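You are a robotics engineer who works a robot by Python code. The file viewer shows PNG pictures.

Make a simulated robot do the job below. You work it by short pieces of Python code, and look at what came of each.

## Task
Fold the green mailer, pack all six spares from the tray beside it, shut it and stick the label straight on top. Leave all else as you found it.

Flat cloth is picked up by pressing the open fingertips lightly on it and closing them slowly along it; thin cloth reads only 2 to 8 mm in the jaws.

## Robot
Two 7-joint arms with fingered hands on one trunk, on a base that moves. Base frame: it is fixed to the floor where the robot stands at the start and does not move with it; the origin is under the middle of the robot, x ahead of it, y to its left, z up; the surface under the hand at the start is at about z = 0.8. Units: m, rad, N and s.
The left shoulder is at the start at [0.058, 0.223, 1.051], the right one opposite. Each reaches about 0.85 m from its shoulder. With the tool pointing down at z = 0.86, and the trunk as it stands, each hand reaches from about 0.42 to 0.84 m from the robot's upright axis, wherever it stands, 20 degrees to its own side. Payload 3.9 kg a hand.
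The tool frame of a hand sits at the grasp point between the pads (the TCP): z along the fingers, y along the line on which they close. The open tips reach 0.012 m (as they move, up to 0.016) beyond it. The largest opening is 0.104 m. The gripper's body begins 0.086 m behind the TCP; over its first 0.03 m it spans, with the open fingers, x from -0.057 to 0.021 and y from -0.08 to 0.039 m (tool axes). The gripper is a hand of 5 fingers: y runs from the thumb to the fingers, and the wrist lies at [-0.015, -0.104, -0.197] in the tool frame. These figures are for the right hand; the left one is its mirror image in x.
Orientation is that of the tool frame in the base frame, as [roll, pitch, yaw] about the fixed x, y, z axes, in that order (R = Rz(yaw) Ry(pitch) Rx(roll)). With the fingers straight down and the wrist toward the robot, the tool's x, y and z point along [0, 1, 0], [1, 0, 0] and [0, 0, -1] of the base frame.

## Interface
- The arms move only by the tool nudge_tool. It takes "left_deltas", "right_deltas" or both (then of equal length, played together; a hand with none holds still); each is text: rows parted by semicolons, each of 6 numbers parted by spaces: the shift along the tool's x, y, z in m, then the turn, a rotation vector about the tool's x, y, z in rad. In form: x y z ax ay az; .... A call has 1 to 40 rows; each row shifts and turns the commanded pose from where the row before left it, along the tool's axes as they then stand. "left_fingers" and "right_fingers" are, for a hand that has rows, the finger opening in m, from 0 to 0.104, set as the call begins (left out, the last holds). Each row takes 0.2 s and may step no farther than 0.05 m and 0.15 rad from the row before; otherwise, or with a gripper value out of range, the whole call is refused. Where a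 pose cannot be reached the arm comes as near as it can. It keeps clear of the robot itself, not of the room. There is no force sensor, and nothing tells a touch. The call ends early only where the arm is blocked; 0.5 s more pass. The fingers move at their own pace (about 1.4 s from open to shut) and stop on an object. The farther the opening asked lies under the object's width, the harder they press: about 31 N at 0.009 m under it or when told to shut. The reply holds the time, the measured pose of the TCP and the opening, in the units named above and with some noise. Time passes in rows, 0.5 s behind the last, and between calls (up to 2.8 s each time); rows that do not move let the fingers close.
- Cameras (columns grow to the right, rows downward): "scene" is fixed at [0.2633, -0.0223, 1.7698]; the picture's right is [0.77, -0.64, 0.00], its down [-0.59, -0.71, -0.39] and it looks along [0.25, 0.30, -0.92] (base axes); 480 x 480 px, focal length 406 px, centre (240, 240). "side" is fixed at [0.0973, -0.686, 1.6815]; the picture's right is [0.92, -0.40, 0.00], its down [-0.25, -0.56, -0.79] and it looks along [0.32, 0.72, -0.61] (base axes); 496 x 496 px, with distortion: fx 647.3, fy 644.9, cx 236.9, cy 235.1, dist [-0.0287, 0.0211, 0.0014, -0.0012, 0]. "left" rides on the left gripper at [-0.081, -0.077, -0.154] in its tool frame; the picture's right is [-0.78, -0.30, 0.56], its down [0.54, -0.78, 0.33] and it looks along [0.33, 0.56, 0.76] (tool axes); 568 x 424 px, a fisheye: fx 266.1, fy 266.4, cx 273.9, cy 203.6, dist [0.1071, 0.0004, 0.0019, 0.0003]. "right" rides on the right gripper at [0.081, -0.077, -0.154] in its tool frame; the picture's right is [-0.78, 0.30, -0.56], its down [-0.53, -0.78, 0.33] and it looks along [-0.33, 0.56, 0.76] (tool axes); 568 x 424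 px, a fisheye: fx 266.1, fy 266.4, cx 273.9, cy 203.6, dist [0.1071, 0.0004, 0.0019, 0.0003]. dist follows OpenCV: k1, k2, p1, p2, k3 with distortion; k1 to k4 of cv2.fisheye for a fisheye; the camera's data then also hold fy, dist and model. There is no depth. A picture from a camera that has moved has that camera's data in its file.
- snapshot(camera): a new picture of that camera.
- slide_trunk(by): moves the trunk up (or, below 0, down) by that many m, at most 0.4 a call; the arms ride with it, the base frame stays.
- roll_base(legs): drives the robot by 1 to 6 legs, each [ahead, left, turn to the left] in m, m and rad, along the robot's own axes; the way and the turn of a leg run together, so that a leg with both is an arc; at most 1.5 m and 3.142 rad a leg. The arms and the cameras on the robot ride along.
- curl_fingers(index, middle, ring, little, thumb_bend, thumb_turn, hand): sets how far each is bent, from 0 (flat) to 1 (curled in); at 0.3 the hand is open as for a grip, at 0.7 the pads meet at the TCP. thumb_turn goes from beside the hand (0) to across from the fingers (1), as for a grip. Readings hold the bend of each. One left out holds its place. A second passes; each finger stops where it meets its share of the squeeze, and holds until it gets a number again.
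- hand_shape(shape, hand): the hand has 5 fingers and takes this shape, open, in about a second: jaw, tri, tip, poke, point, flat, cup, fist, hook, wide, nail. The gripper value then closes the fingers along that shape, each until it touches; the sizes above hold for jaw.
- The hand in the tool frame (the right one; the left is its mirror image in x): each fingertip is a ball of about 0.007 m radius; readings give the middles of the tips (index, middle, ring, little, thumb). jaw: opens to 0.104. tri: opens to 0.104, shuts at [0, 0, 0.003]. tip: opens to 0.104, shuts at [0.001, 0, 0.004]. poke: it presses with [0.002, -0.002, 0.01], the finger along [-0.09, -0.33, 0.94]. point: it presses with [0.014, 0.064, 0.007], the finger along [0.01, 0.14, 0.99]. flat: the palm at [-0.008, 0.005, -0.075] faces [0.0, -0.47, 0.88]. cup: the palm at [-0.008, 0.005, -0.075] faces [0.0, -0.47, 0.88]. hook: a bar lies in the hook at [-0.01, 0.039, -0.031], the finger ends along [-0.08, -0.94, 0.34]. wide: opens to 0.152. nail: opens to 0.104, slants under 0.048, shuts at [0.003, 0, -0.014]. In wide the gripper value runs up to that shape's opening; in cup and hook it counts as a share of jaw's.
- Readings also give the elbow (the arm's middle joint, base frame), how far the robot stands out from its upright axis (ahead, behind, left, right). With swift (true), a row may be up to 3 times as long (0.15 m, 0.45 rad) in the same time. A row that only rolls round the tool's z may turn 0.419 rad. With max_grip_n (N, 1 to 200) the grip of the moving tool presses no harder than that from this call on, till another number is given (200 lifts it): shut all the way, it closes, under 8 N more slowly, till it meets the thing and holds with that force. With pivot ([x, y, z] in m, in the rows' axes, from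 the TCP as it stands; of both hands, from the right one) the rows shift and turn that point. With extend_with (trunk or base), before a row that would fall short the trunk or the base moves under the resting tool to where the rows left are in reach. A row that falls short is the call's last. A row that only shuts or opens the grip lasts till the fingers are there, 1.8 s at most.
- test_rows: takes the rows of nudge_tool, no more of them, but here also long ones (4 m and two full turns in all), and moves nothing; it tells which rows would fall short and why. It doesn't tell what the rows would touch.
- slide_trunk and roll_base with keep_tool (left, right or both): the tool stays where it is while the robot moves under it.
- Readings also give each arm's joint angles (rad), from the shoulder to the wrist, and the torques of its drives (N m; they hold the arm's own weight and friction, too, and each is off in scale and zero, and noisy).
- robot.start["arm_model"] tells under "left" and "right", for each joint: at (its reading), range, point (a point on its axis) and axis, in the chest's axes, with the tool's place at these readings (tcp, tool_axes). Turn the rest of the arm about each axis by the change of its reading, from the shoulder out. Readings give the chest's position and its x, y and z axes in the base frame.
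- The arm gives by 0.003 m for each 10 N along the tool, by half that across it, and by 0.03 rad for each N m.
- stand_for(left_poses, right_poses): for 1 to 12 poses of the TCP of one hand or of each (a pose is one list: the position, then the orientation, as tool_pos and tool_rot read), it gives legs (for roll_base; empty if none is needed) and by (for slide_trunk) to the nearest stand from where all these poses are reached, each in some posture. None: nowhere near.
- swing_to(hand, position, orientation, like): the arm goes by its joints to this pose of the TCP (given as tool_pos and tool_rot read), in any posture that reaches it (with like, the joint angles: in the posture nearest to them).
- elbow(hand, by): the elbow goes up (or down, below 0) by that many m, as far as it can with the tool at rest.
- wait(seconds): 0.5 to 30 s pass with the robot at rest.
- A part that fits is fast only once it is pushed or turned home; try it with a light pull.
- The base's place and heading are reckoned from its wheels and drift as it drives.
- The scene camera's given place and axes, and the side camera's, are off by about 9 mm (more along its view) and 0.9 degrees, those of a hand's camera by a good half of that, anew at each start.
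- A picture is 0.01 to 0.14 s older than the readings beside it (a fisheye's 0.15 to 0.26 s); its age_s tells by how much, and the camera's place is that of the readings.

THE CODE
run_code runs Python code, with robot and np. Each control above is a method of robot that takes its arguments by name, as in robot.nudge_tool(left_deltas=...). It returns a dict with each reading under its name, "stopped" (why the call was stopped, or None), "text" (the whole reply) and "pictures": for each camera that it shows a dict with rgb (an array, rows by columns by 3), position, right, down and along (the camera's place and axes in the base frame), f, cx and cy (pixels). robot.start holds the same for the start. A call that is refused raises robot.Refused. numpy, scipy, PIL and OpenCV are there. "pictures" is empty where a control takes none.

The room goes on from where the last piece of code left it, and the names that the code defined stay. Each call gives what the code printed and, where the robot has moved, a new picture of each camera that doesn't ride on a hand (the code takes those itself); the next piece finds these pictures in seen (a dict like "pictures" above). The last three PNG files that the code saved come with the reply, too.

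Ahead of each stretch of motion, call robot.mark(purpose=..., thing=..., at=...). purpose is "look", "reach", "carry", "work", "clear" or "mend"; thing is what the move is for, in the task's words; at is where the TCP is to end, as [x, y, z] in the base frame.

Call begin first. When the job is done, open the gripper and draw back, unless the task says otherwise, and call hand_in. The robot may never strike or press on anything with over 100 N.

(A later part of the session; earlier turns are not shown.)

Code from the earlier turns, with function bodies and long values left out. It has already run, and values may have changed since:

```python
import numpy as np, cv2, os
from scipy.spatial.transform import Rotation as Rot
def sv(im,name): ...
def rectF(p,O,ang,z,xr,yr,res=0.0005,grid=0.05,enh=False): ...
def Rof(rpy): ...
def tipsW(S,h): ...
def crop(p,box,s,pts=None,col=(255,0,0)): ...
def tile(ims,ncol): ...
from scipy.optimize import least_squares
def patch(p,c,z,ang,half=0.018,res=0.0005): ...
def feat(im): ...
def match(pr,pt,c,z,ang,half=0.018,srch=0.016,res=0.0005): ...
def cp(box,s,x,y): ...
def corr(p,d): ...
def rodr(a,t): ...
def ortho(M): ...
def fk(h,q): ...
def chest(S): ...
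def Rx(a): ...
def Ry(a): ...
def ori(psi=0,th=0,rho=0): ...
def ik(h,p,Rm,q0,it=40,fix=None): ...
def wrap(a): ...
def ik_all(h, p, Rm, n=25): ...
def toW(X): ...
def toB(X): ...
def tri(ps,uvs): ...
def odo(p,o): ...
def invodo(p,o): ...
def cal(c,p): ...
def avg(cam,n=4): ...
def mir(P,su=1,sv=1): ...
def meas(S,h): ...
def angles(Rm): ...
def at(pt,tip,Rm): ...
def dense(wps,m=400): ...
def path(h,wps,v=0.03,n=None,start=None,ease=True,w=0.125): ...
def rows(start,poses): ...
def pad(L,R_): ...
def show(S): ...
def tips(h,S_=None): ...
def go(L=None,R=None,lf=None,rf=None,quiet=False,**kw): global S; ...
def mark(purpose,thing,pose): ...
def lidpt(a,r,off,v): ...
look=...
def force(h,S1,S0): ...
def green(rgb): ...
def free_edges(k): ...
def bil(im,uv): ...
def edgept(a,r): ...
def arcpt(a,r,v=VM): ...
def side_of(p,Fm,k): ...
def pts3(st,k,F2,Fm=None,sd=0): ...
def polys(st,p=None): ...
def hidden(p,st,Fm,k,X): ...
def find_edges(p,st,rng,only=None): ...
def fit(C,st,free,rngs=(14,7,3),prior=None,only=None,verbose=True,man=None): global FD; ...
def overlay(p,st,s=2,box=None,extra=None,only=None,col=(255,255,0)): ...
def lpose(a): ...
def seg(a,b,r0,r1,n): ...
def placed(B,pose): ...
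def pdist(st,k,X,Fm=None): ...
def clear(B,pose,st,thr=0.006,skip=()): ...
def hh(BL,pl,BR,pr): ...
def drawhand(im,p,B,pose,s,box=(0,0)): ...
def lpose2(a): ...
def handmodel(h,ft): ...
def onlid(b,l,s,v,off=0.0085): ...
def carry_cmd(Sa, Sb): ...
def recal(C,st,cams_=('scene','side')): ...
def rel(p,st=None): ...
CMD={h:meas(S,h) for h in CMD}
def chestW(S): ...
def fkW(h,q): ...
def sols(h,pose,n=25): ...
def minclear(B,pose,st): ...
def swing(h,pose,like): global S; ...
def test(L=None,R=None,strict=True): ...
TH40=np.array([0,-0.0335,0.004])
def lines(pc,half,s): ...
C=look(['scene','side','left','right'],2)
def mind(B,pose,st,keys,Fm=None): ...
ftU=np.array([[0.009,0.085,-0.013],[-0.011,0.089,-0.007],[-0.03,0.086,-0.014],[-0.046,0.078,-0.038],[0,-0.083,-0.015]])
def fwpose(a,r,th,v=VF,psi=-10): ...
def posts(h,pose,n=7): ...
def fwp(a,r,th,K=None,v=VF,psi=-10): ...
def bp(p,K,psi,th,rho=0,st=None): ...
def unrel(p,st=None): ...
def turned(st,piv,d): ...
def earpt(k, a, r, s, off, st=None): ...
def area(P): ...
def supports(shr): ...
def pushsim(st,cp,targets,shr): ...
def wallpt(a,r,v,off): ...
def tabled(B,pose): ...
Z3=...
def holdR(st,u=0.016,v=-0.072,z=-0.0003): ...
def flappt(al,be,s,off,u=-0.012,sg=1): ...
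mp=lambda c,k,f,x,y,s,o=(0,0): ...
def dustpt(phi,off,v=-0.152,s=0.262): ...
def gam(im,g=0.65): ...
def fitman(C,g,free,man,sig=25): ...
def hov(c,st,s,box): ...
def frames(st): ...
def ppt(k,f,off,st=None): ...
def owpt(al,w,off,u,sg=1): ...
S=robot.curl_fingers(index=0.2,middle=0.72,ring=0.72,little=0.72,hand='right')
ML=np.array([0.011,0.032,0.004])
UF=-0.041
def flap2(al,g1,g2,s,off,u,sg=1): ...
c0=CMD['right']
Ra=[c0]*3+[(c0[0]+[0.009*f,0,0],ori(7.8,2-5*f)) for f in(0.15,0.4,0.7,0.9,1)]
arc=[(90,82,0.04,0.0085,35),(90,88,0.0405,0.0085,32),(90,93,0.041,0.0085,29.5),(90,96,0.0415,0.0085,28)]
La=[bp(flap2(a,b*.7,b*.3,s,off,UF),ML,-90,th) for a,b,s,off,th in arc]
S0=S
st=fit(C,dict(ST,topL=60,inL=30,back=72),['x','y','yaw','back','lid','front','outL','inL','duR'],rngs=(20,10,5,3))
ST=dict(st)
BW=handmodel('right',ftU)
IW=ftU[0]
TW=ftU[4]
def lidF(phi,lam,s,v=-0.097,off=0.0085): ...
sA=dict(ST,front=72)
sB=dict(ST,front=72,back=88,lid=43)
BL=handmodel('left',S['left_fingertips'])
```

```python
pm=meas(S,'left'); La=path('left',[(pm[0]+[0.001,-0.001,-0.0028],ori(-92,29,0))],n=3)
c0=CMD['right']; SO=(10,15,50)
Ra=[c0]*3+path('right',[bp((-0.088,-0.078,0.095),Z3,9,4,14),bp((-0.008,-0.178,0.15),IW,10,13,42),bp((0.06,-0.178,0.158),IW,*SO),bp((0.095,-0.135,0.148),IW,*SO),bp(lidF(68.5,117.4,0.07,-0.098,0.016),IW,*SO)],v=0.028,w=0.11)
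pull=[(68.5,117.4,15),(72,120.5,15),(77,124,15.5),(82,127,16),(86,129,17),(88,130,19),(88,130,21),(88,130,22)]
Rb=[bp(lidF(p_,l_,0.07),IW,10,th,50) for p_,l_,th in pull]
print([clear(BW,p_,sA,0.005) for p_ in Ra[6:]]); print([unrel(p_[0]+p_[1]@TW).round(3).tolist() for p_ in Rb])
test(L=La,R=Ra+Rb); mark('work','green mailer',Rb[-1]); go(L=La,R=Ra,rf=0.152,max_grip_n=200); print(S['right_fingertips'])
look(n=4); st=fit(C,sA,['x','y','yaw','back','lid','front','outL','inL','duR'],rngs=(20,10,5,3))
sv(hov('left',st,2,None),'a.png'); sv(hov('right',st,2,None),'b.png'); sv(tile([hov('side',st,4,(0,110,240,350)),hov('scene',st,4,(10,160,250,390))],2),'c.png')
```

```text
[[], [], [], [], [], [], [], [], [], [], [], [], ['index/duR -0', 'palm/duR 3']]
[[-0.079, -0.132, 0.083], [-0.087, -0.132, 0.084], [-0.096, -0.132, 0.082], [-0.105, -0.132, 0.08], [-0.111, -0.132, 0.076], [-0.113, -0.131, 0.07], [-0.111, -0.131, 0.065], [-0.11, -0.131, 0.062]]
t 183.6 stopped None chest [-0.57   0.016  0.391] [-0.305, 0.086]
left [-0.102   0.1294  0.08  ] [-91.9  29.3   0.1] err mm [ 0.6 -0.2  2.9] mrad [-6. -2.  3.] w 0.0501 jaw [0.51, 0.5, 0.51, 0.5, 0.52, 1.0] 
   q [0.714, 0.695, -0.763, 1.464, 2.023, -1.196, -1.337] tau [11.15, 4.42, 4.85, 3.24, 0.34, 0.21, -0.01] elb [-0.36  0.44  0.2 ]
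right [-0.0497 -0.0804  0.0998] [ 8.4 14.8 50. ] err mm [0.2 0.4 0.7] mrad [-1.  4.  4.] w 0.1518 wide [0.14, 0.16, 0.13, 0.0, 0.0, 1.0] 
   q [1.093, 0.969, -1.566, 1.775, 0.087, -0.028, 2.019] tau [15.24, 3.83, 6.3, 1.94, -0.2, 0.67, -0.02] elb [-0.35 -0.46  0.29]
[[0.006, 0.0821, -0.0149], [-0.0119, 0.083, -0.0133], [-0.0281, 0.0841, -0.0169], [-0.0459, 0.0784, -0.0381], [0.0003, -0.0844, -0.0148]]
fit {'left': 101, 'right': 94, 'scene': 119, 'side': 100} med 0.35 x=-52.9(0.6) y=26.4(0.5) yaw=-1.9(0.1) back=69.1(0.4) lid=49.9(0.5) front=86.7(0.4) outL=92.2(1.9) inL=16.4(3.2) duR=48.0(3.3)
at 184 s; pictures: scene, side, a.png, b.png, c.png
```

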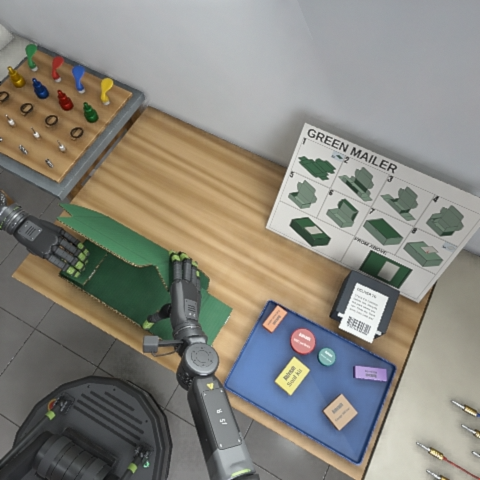

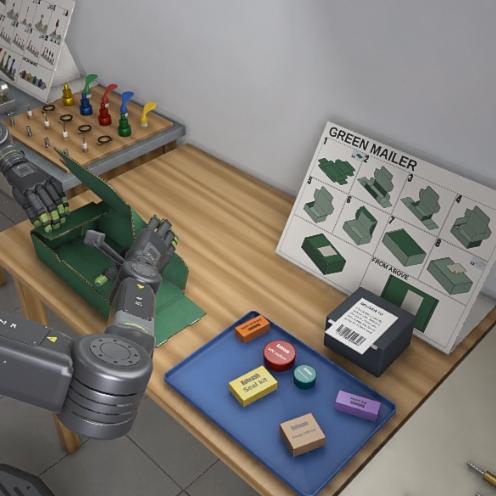

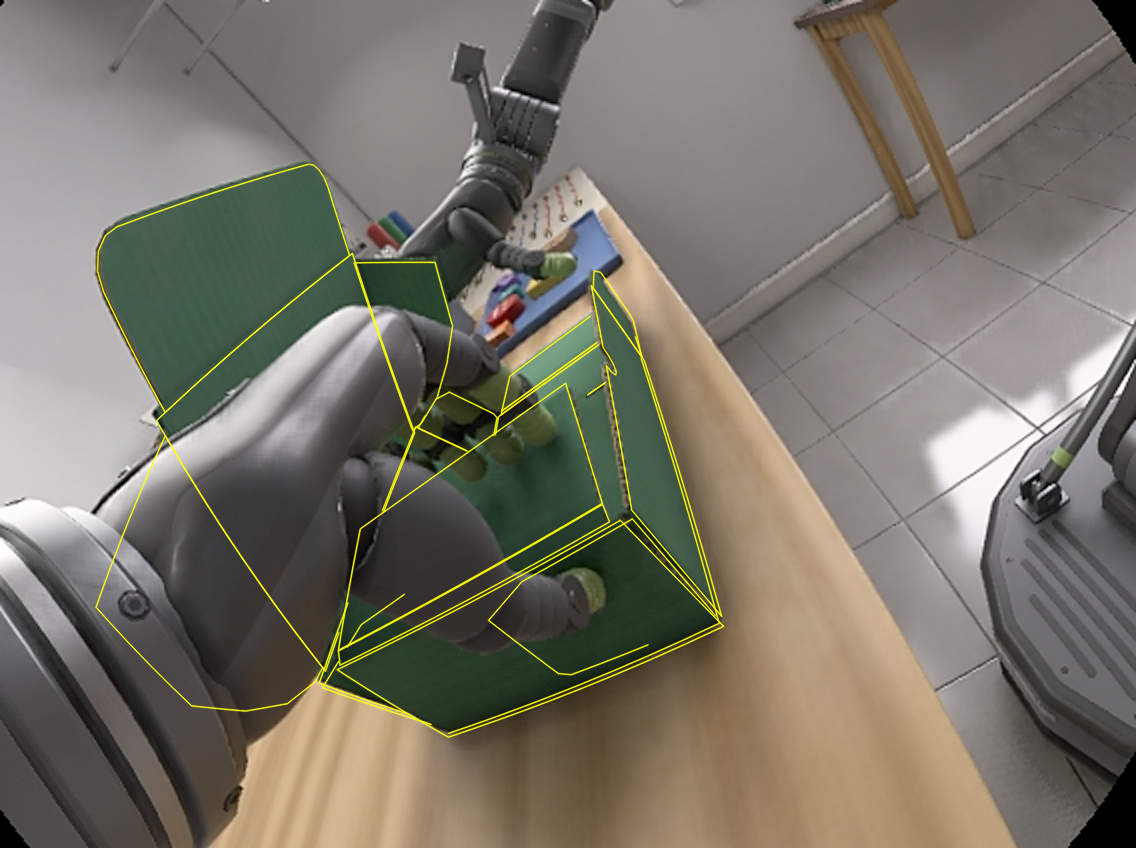

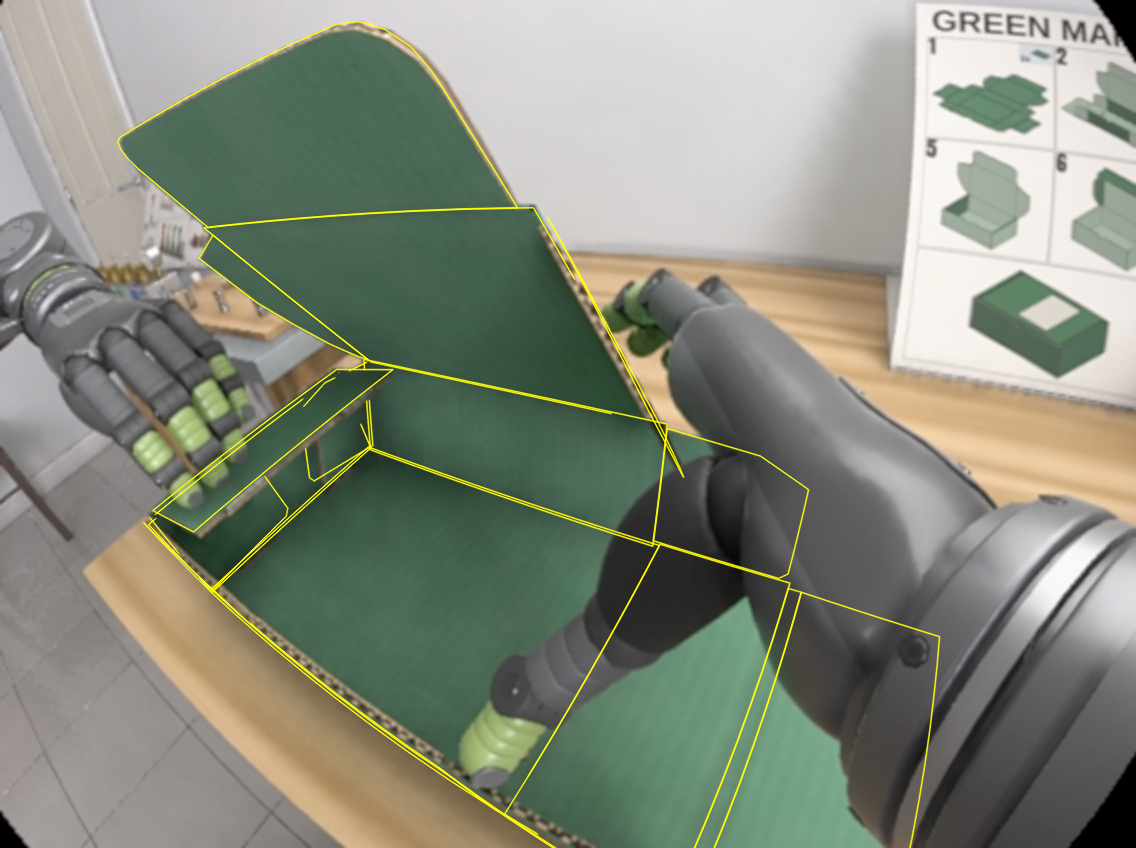

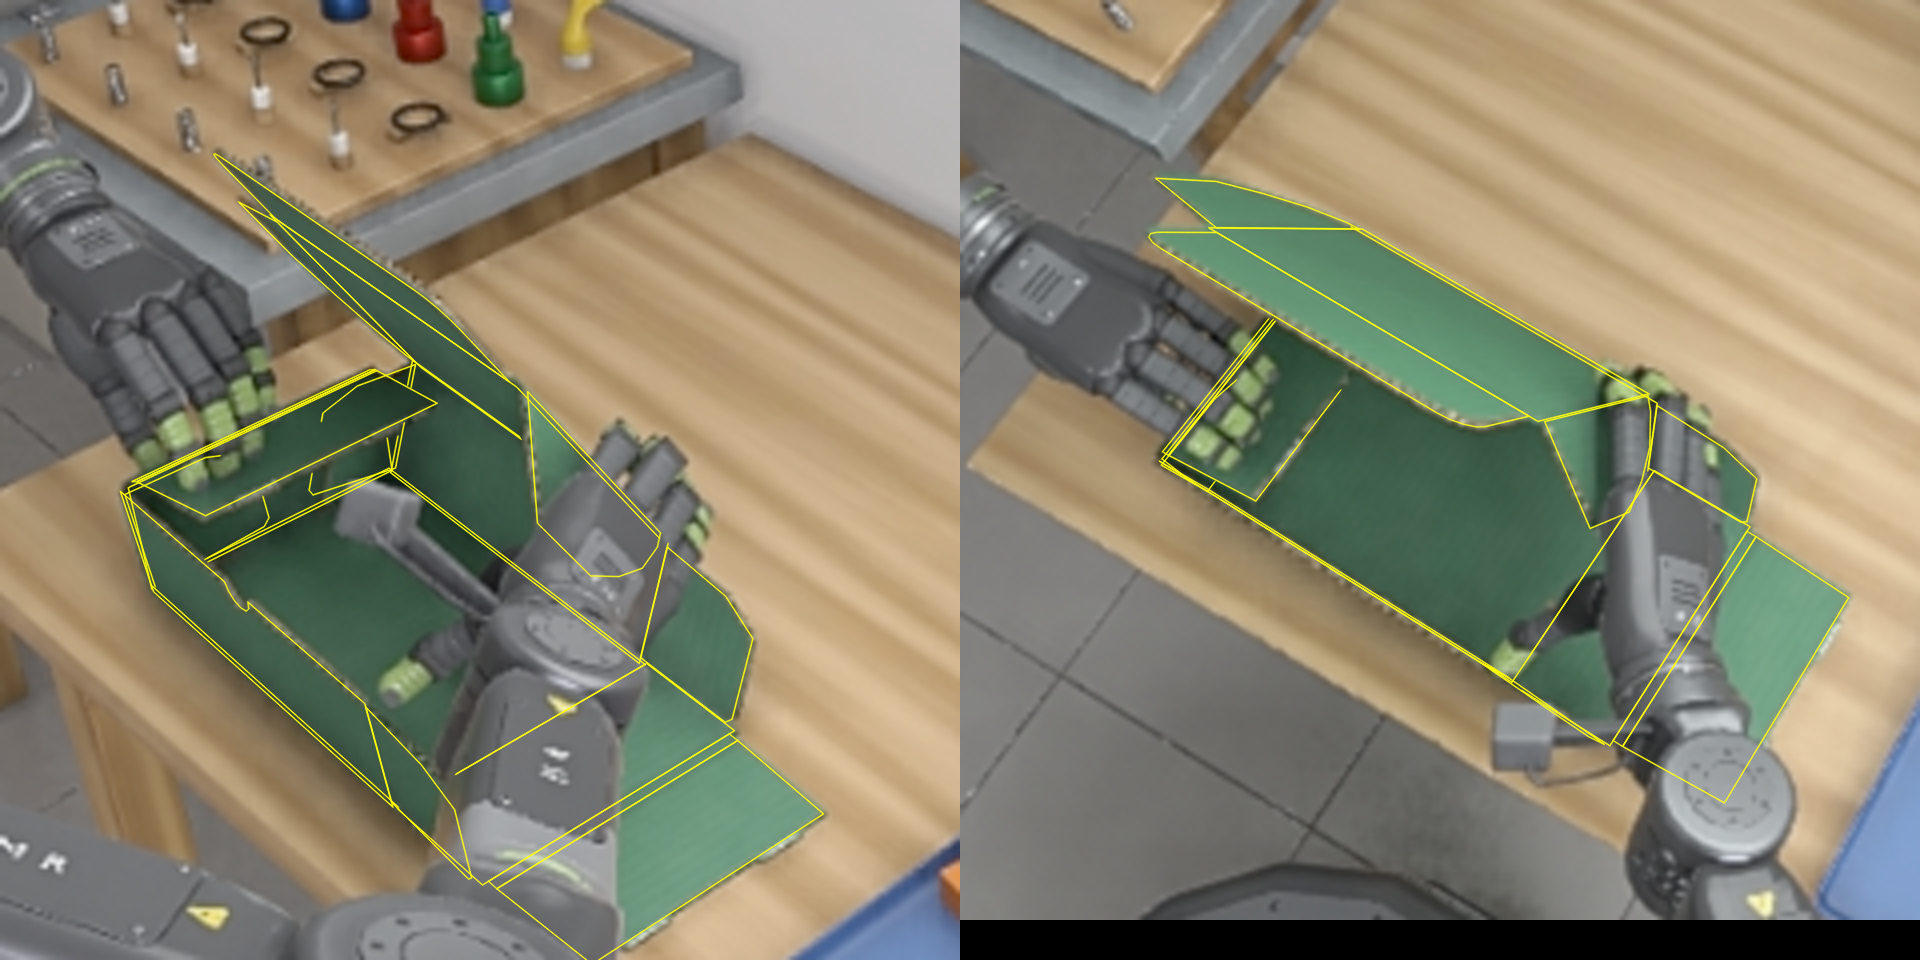

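```python
ST=dict(st); ftW=np.array(S['right_fingertips']); IW=ftW[0]; TW=ftW[4]; BW=handmodel('right',ftW)
pull=[(69,119,15),(73,121.5,15),(78,124.5,15.5),(83,127.5,16),(87,129.5,17.5),(88,130.5,19.5),(88,130.5,21)]
Rb=[bp(lidF(p_,l_,0.068,-0.097,0.0095),IW,10,th,50) for p_,l_,th in pull]
test(R=Rb); mark('work','green mailer',Rb[-1]); go(R=Rb)
look(n=4); st=fit(C,dict(ST,back=82,lid=48),['x','y','yaw','back','lid','front','outL','inL'],rngs=(20,10,5,3))
sv(hov('left',st,2,None),'a.png'); sv(tile([gam(crop(C['right'],(40,100,280,340),4),0.5),hov('right',st,4,(40,100,280,340))],2),'b.png'); sv(tile([hov('side',st,4,(0,110,240,350)),hov('scene',st,4,(10,160,250,390))],2),'c.png')
```

```text
t 185.6 stopped None chest [-0.57   0.016  0.391] [-0.305, 0.086]
left [-0.1029  0.1292  0.0782] [-92.   29.1   0.1] err mm [-0.3 -0.3  1.1] mrad [-2. -1.  1.] w 0.0506 jaw [0.51, 0.51, 0.51, 0.5, 0.5, 1.0] 
   q [0.712, 0.695, -0.763, 1.463, 2.021, -1.196, -1.339] tau [12.27, 4.62, 6.04, 3.55, 0.79, 0.27, 0.02] elb [-0.36  0.44  0.2 ]
right [-0.0869 -0.0763  0.0862] [ 8.2 20.9 50. ] err mm [-1.  -1.7 -0.3] mrad [0. 2. 1.] w 0.1519 wide [0.14, 0.15, 0.13, 0.0, 0.0, 1.0] 
   q [0.7, 0.983, -1.206, 1.878, -0.087, -0.059, 1.93] tau [11.69, 5.03, 4.6, 3.67, -0.11, 0.52, -0.05] elb [-0.4  -0.47  0.24]
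fit {'left': 83, 'right': 76, 'scene': 108, 'side': 92} med 0.33 x=-55.4(0.7) y=24.7(0.7) yaw=-3.5(0.1) back=78.1(0.5) lid=54.4(0.5) front=80.2(0.4) outL=82.4(7.8) inL=32.3(11.5)
at 186 s; pictures: scene, side, a.png, b.png, c.png
```

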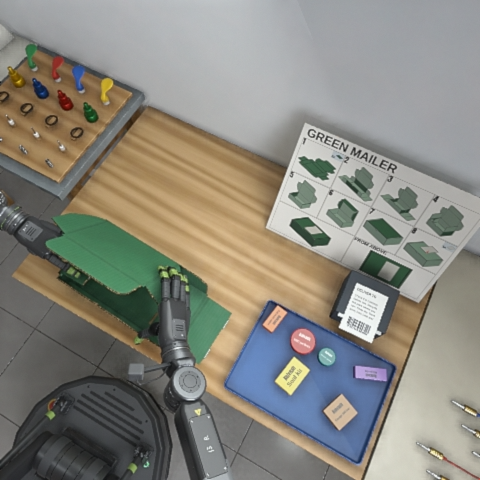

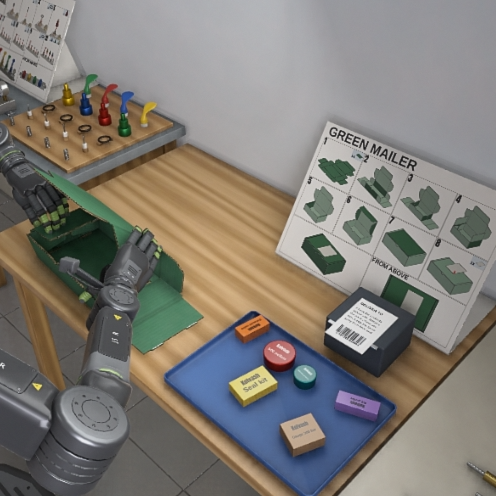

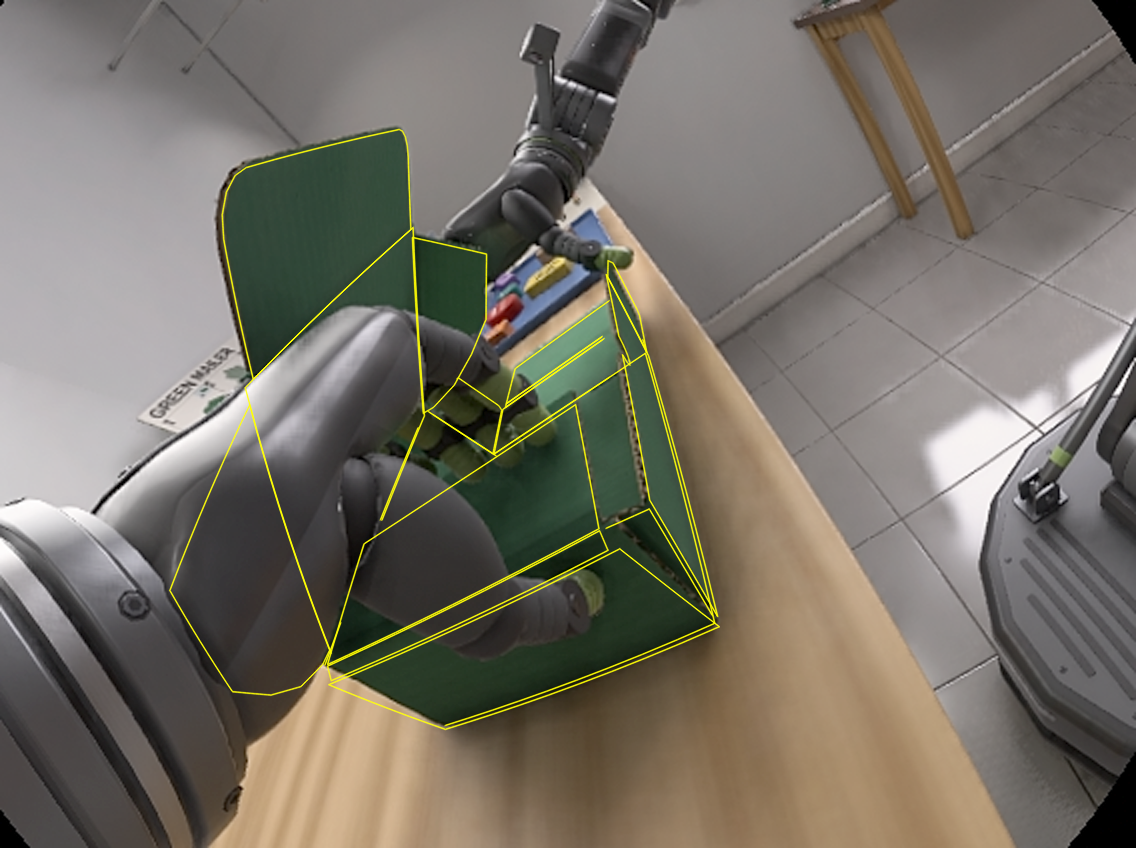

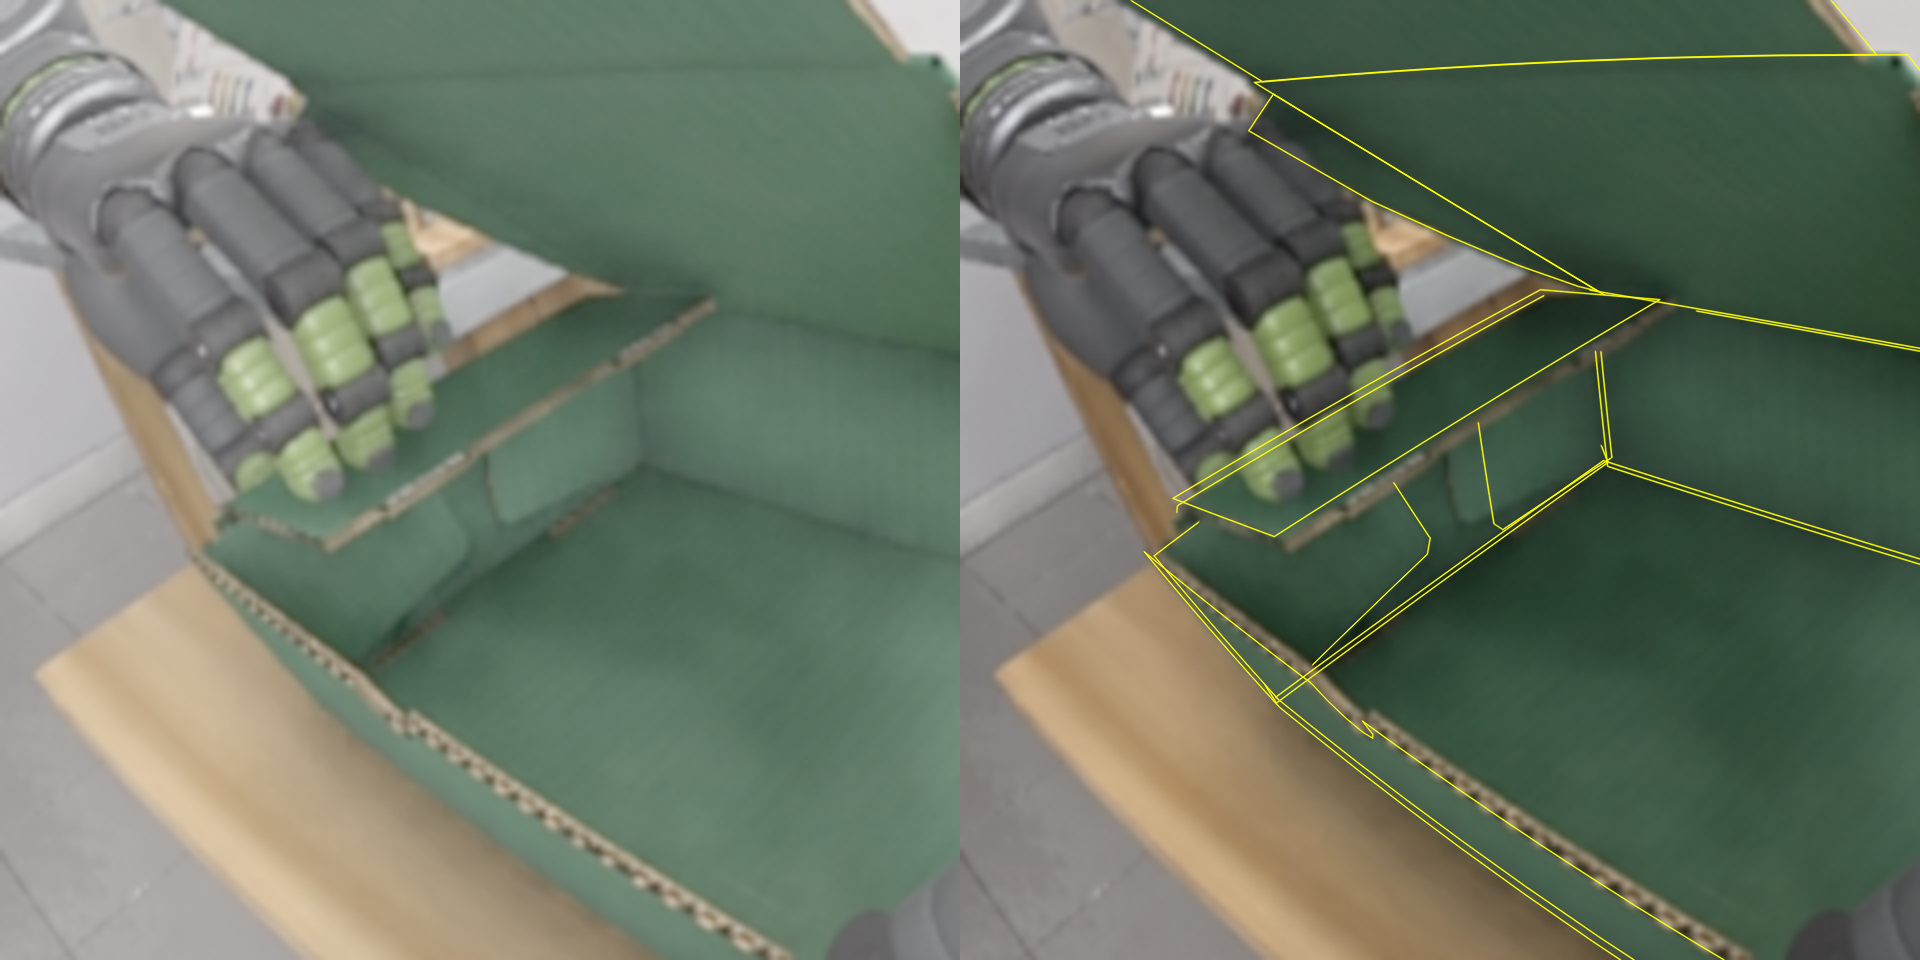

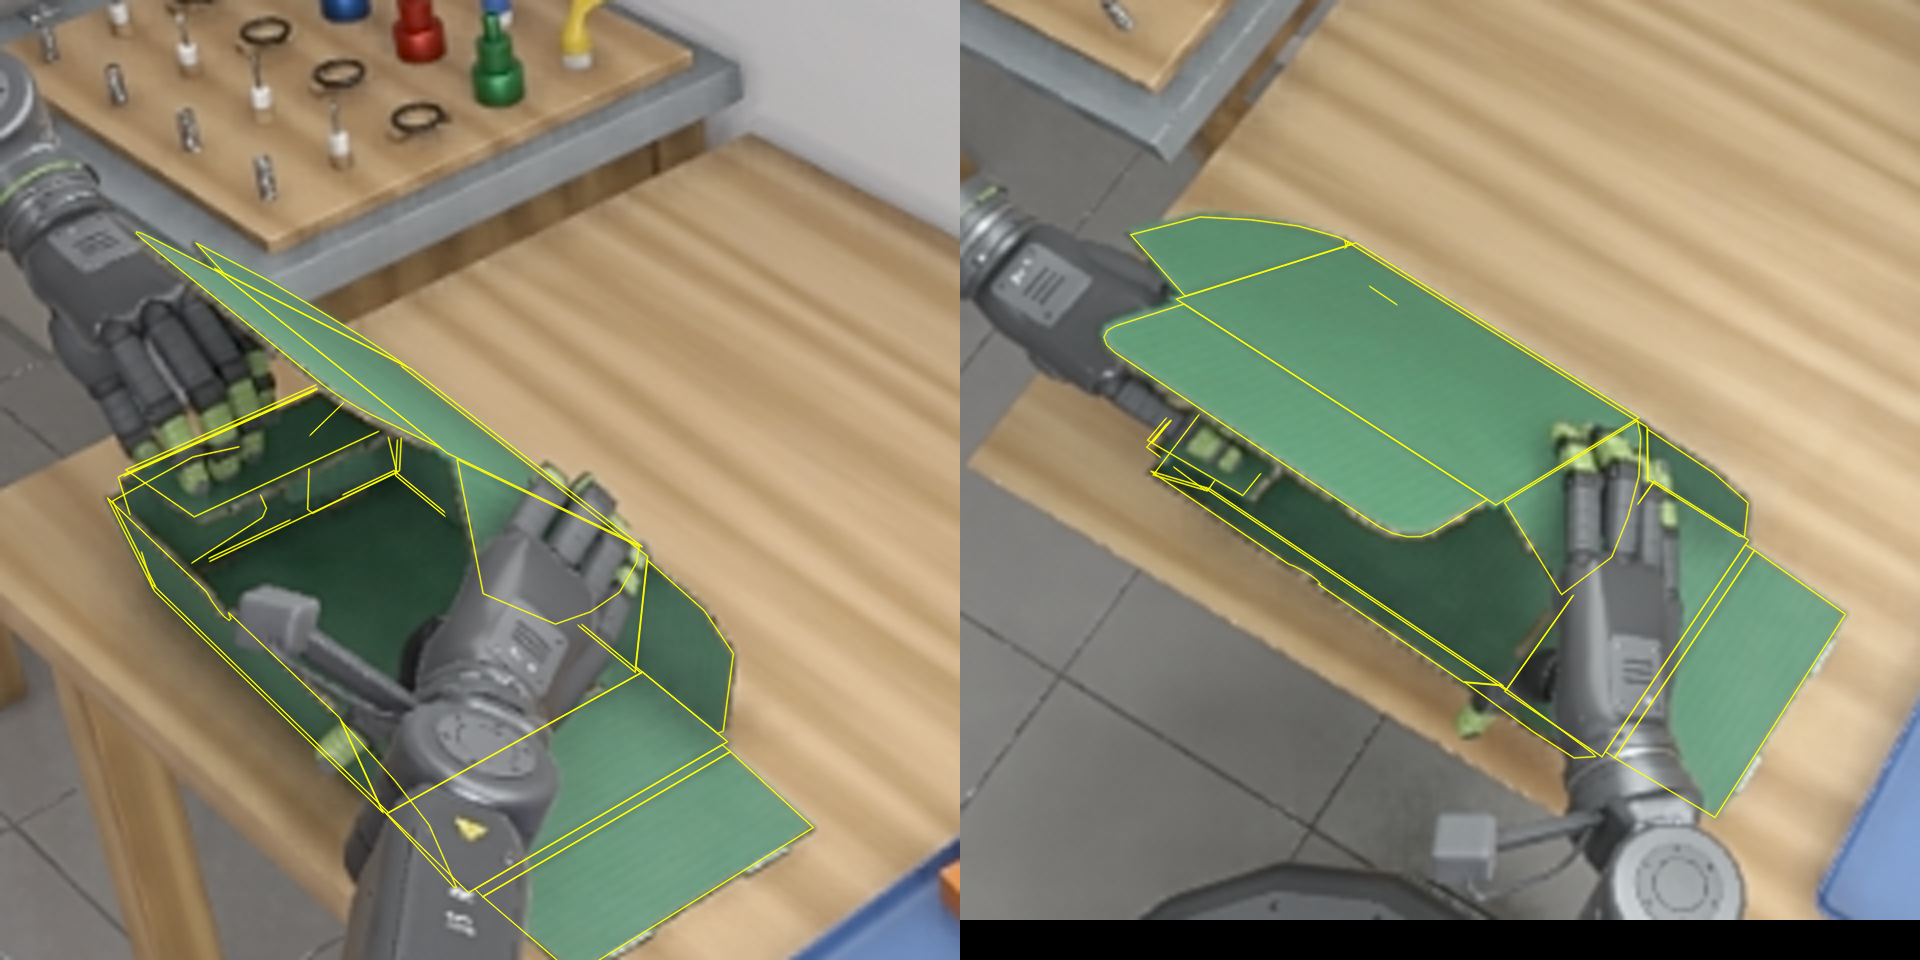

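```python
ST=dict(st); ST.update(outL=90,topL=60,inL=22,feL=90,beL=90)
print(unrel(tips('right')).round(3),unrel(tips('left')).round(3))
ft142=ftW+np.array([[0,-0.0048,0.0055]]*3+[[0,-0.005,0.005],[0,0.0048,0.0045]]); B142=handmodel('right',ft142)
def span(Fp,Tp,rho,ft):
    d=np.array(Fp)-Tp; x0=[np.degrees(np.arctan2(d[1],d[0])),np.degrees(np.arcsin(d[2]/np.linalg.norm(d)))]
    x=least_squares(lambda x:ori(x[0],x[1],rho)@(ft[0]-ft[4])/np.linalg.norm(ft[0]-ft[4])-d/np.linalg.norm(d),x0).x
    print('span',np.linalg.norm(d).round(4),np.linalg.norm(ft[0]-ft[4]).round(4),x.round(1)); return bp((np.array(Fp)+Tp)/2,(ft[0]+ft[4])/2,x[0],x[1],rho)
pr=span(lidF(87,133,0.037,-0.095,0.012),np.array([-0.0895,-0.12,0.058]),45,ft142); sB=dict(ST,back=87,lid=46,front=88)
print(clear(B142,pr,sB,0.004))
Rb=path('right',[(CMD['right'][0]*0.5+pr[0]*0.5+[-0.003,0,-0.001],Rot.from_matrix([CMD['right'][1],pr[1]]).mean().as_matrix()),pr],n=5)
test(R=Rb); mark('work','green mailer',Rb[-1]); go(R=Rb,rf=0.142); print(S['right_fingertips'])
look(n=4); st=fit(C,dict(ST,back=85,lid=47,front=86),['x','y','yaw','back','lid','front','feR','beR'],rngs=(16,8,4,3))
sv(hov('left',st,2,None),'a.png'); sv(tile([gam(crop(C['right'],(40,100,280,340),4),0.5),hov('right',st,4,(40,100,280,340))],2),'b.png'); sv(tile([hov('side',st,4,(0,110,240,350)),hov('scene',st,4,(10,160,250,390))],2),'c.png')
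```

```text
[[ 0.046 -0.096  0.129]
 [ 0.056 -0.105  0.117]
 [ 0.062 -0.116  0.106]
 [ 0.062 -0.145  0.104]
 [-0.104 -0.13   0.066]] [[-0.059  0.072  0.091]
 [-0.042  0.072  0.09 ]
 [-0.026  0.073  0.094]
 [-0.01   0.078  0.106]
 [-0.055  0.129  0.06 ]]
span 0.1627 0.157 [ 7.5 16.1]
['index_tip/lid 1', 'index/duR 2', 'middle_tip/lid -4', 'middle_tip/duR -3', 'ring_tip/duR 2', 'thumb_tip/front 0', 'thumb_tip/feR -1', 'thumb/feR -6', 'thumb/duR 1']
t 187.1 stopped None chest [-0.571  0.015  0.389] [-0.305, 0.086]
left [-0.1033  0.1303  0.0785] [-92.   29.1   0.1] err mm [-0.8  0.8  1.4] mrad [-2. -1.  1.] w 0.0504 jaw [0.51, 0.51, 0.51, 0.5, 0.5, 1.0] 
   q [0.716, 0.696, -0.763, 1.466, 2.021, -1.196, -1.333] tau [12.45, 4.2, 6.25, 4.61, 1.22, 0.3, 0.0] elb [-0.36  0.44  0.2 ]
right [-0.0733 -0.0758  0.0765] [ 4.3 16.  44.9] err mm [-1.9  1.1  2.8] mrad [-2.  2.  4.] w 0.1446 wide [0.18, 0.17, 0.18, 0.12, 0.0, 1.0] 
   q [0.906, 0.977, -1.419, 1.909, -0.014, -0.267, 1.977] tau [11.43, 4.96, 3.21, 1.08, -0.3, -0.32, -0.25] elb [-0.37 -0.46  0.26]
[[0.0066, 0.0779, -0.0113], [-0.01, 0.082, -0.0121], [-0.0278, 0.077, -0.0103], [-0.0432, 0.0694, -0.0299], [0.0019, -0.0771, -0.009]]
fit {'left': 90, 'right': 110, 'scene': 78, 'side': 93} med 0.27 x=-52.7(0.5) y=26.0(0.6) yaw=-4.8(0.1) back=80.4(0.3) lid=53.9(0.4) front=91.4(0.3) feR=-0.1(0.5) beR=0.7(0.6)
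at 187 s; pictures: scene, side, a.png, b.png, c.png
```

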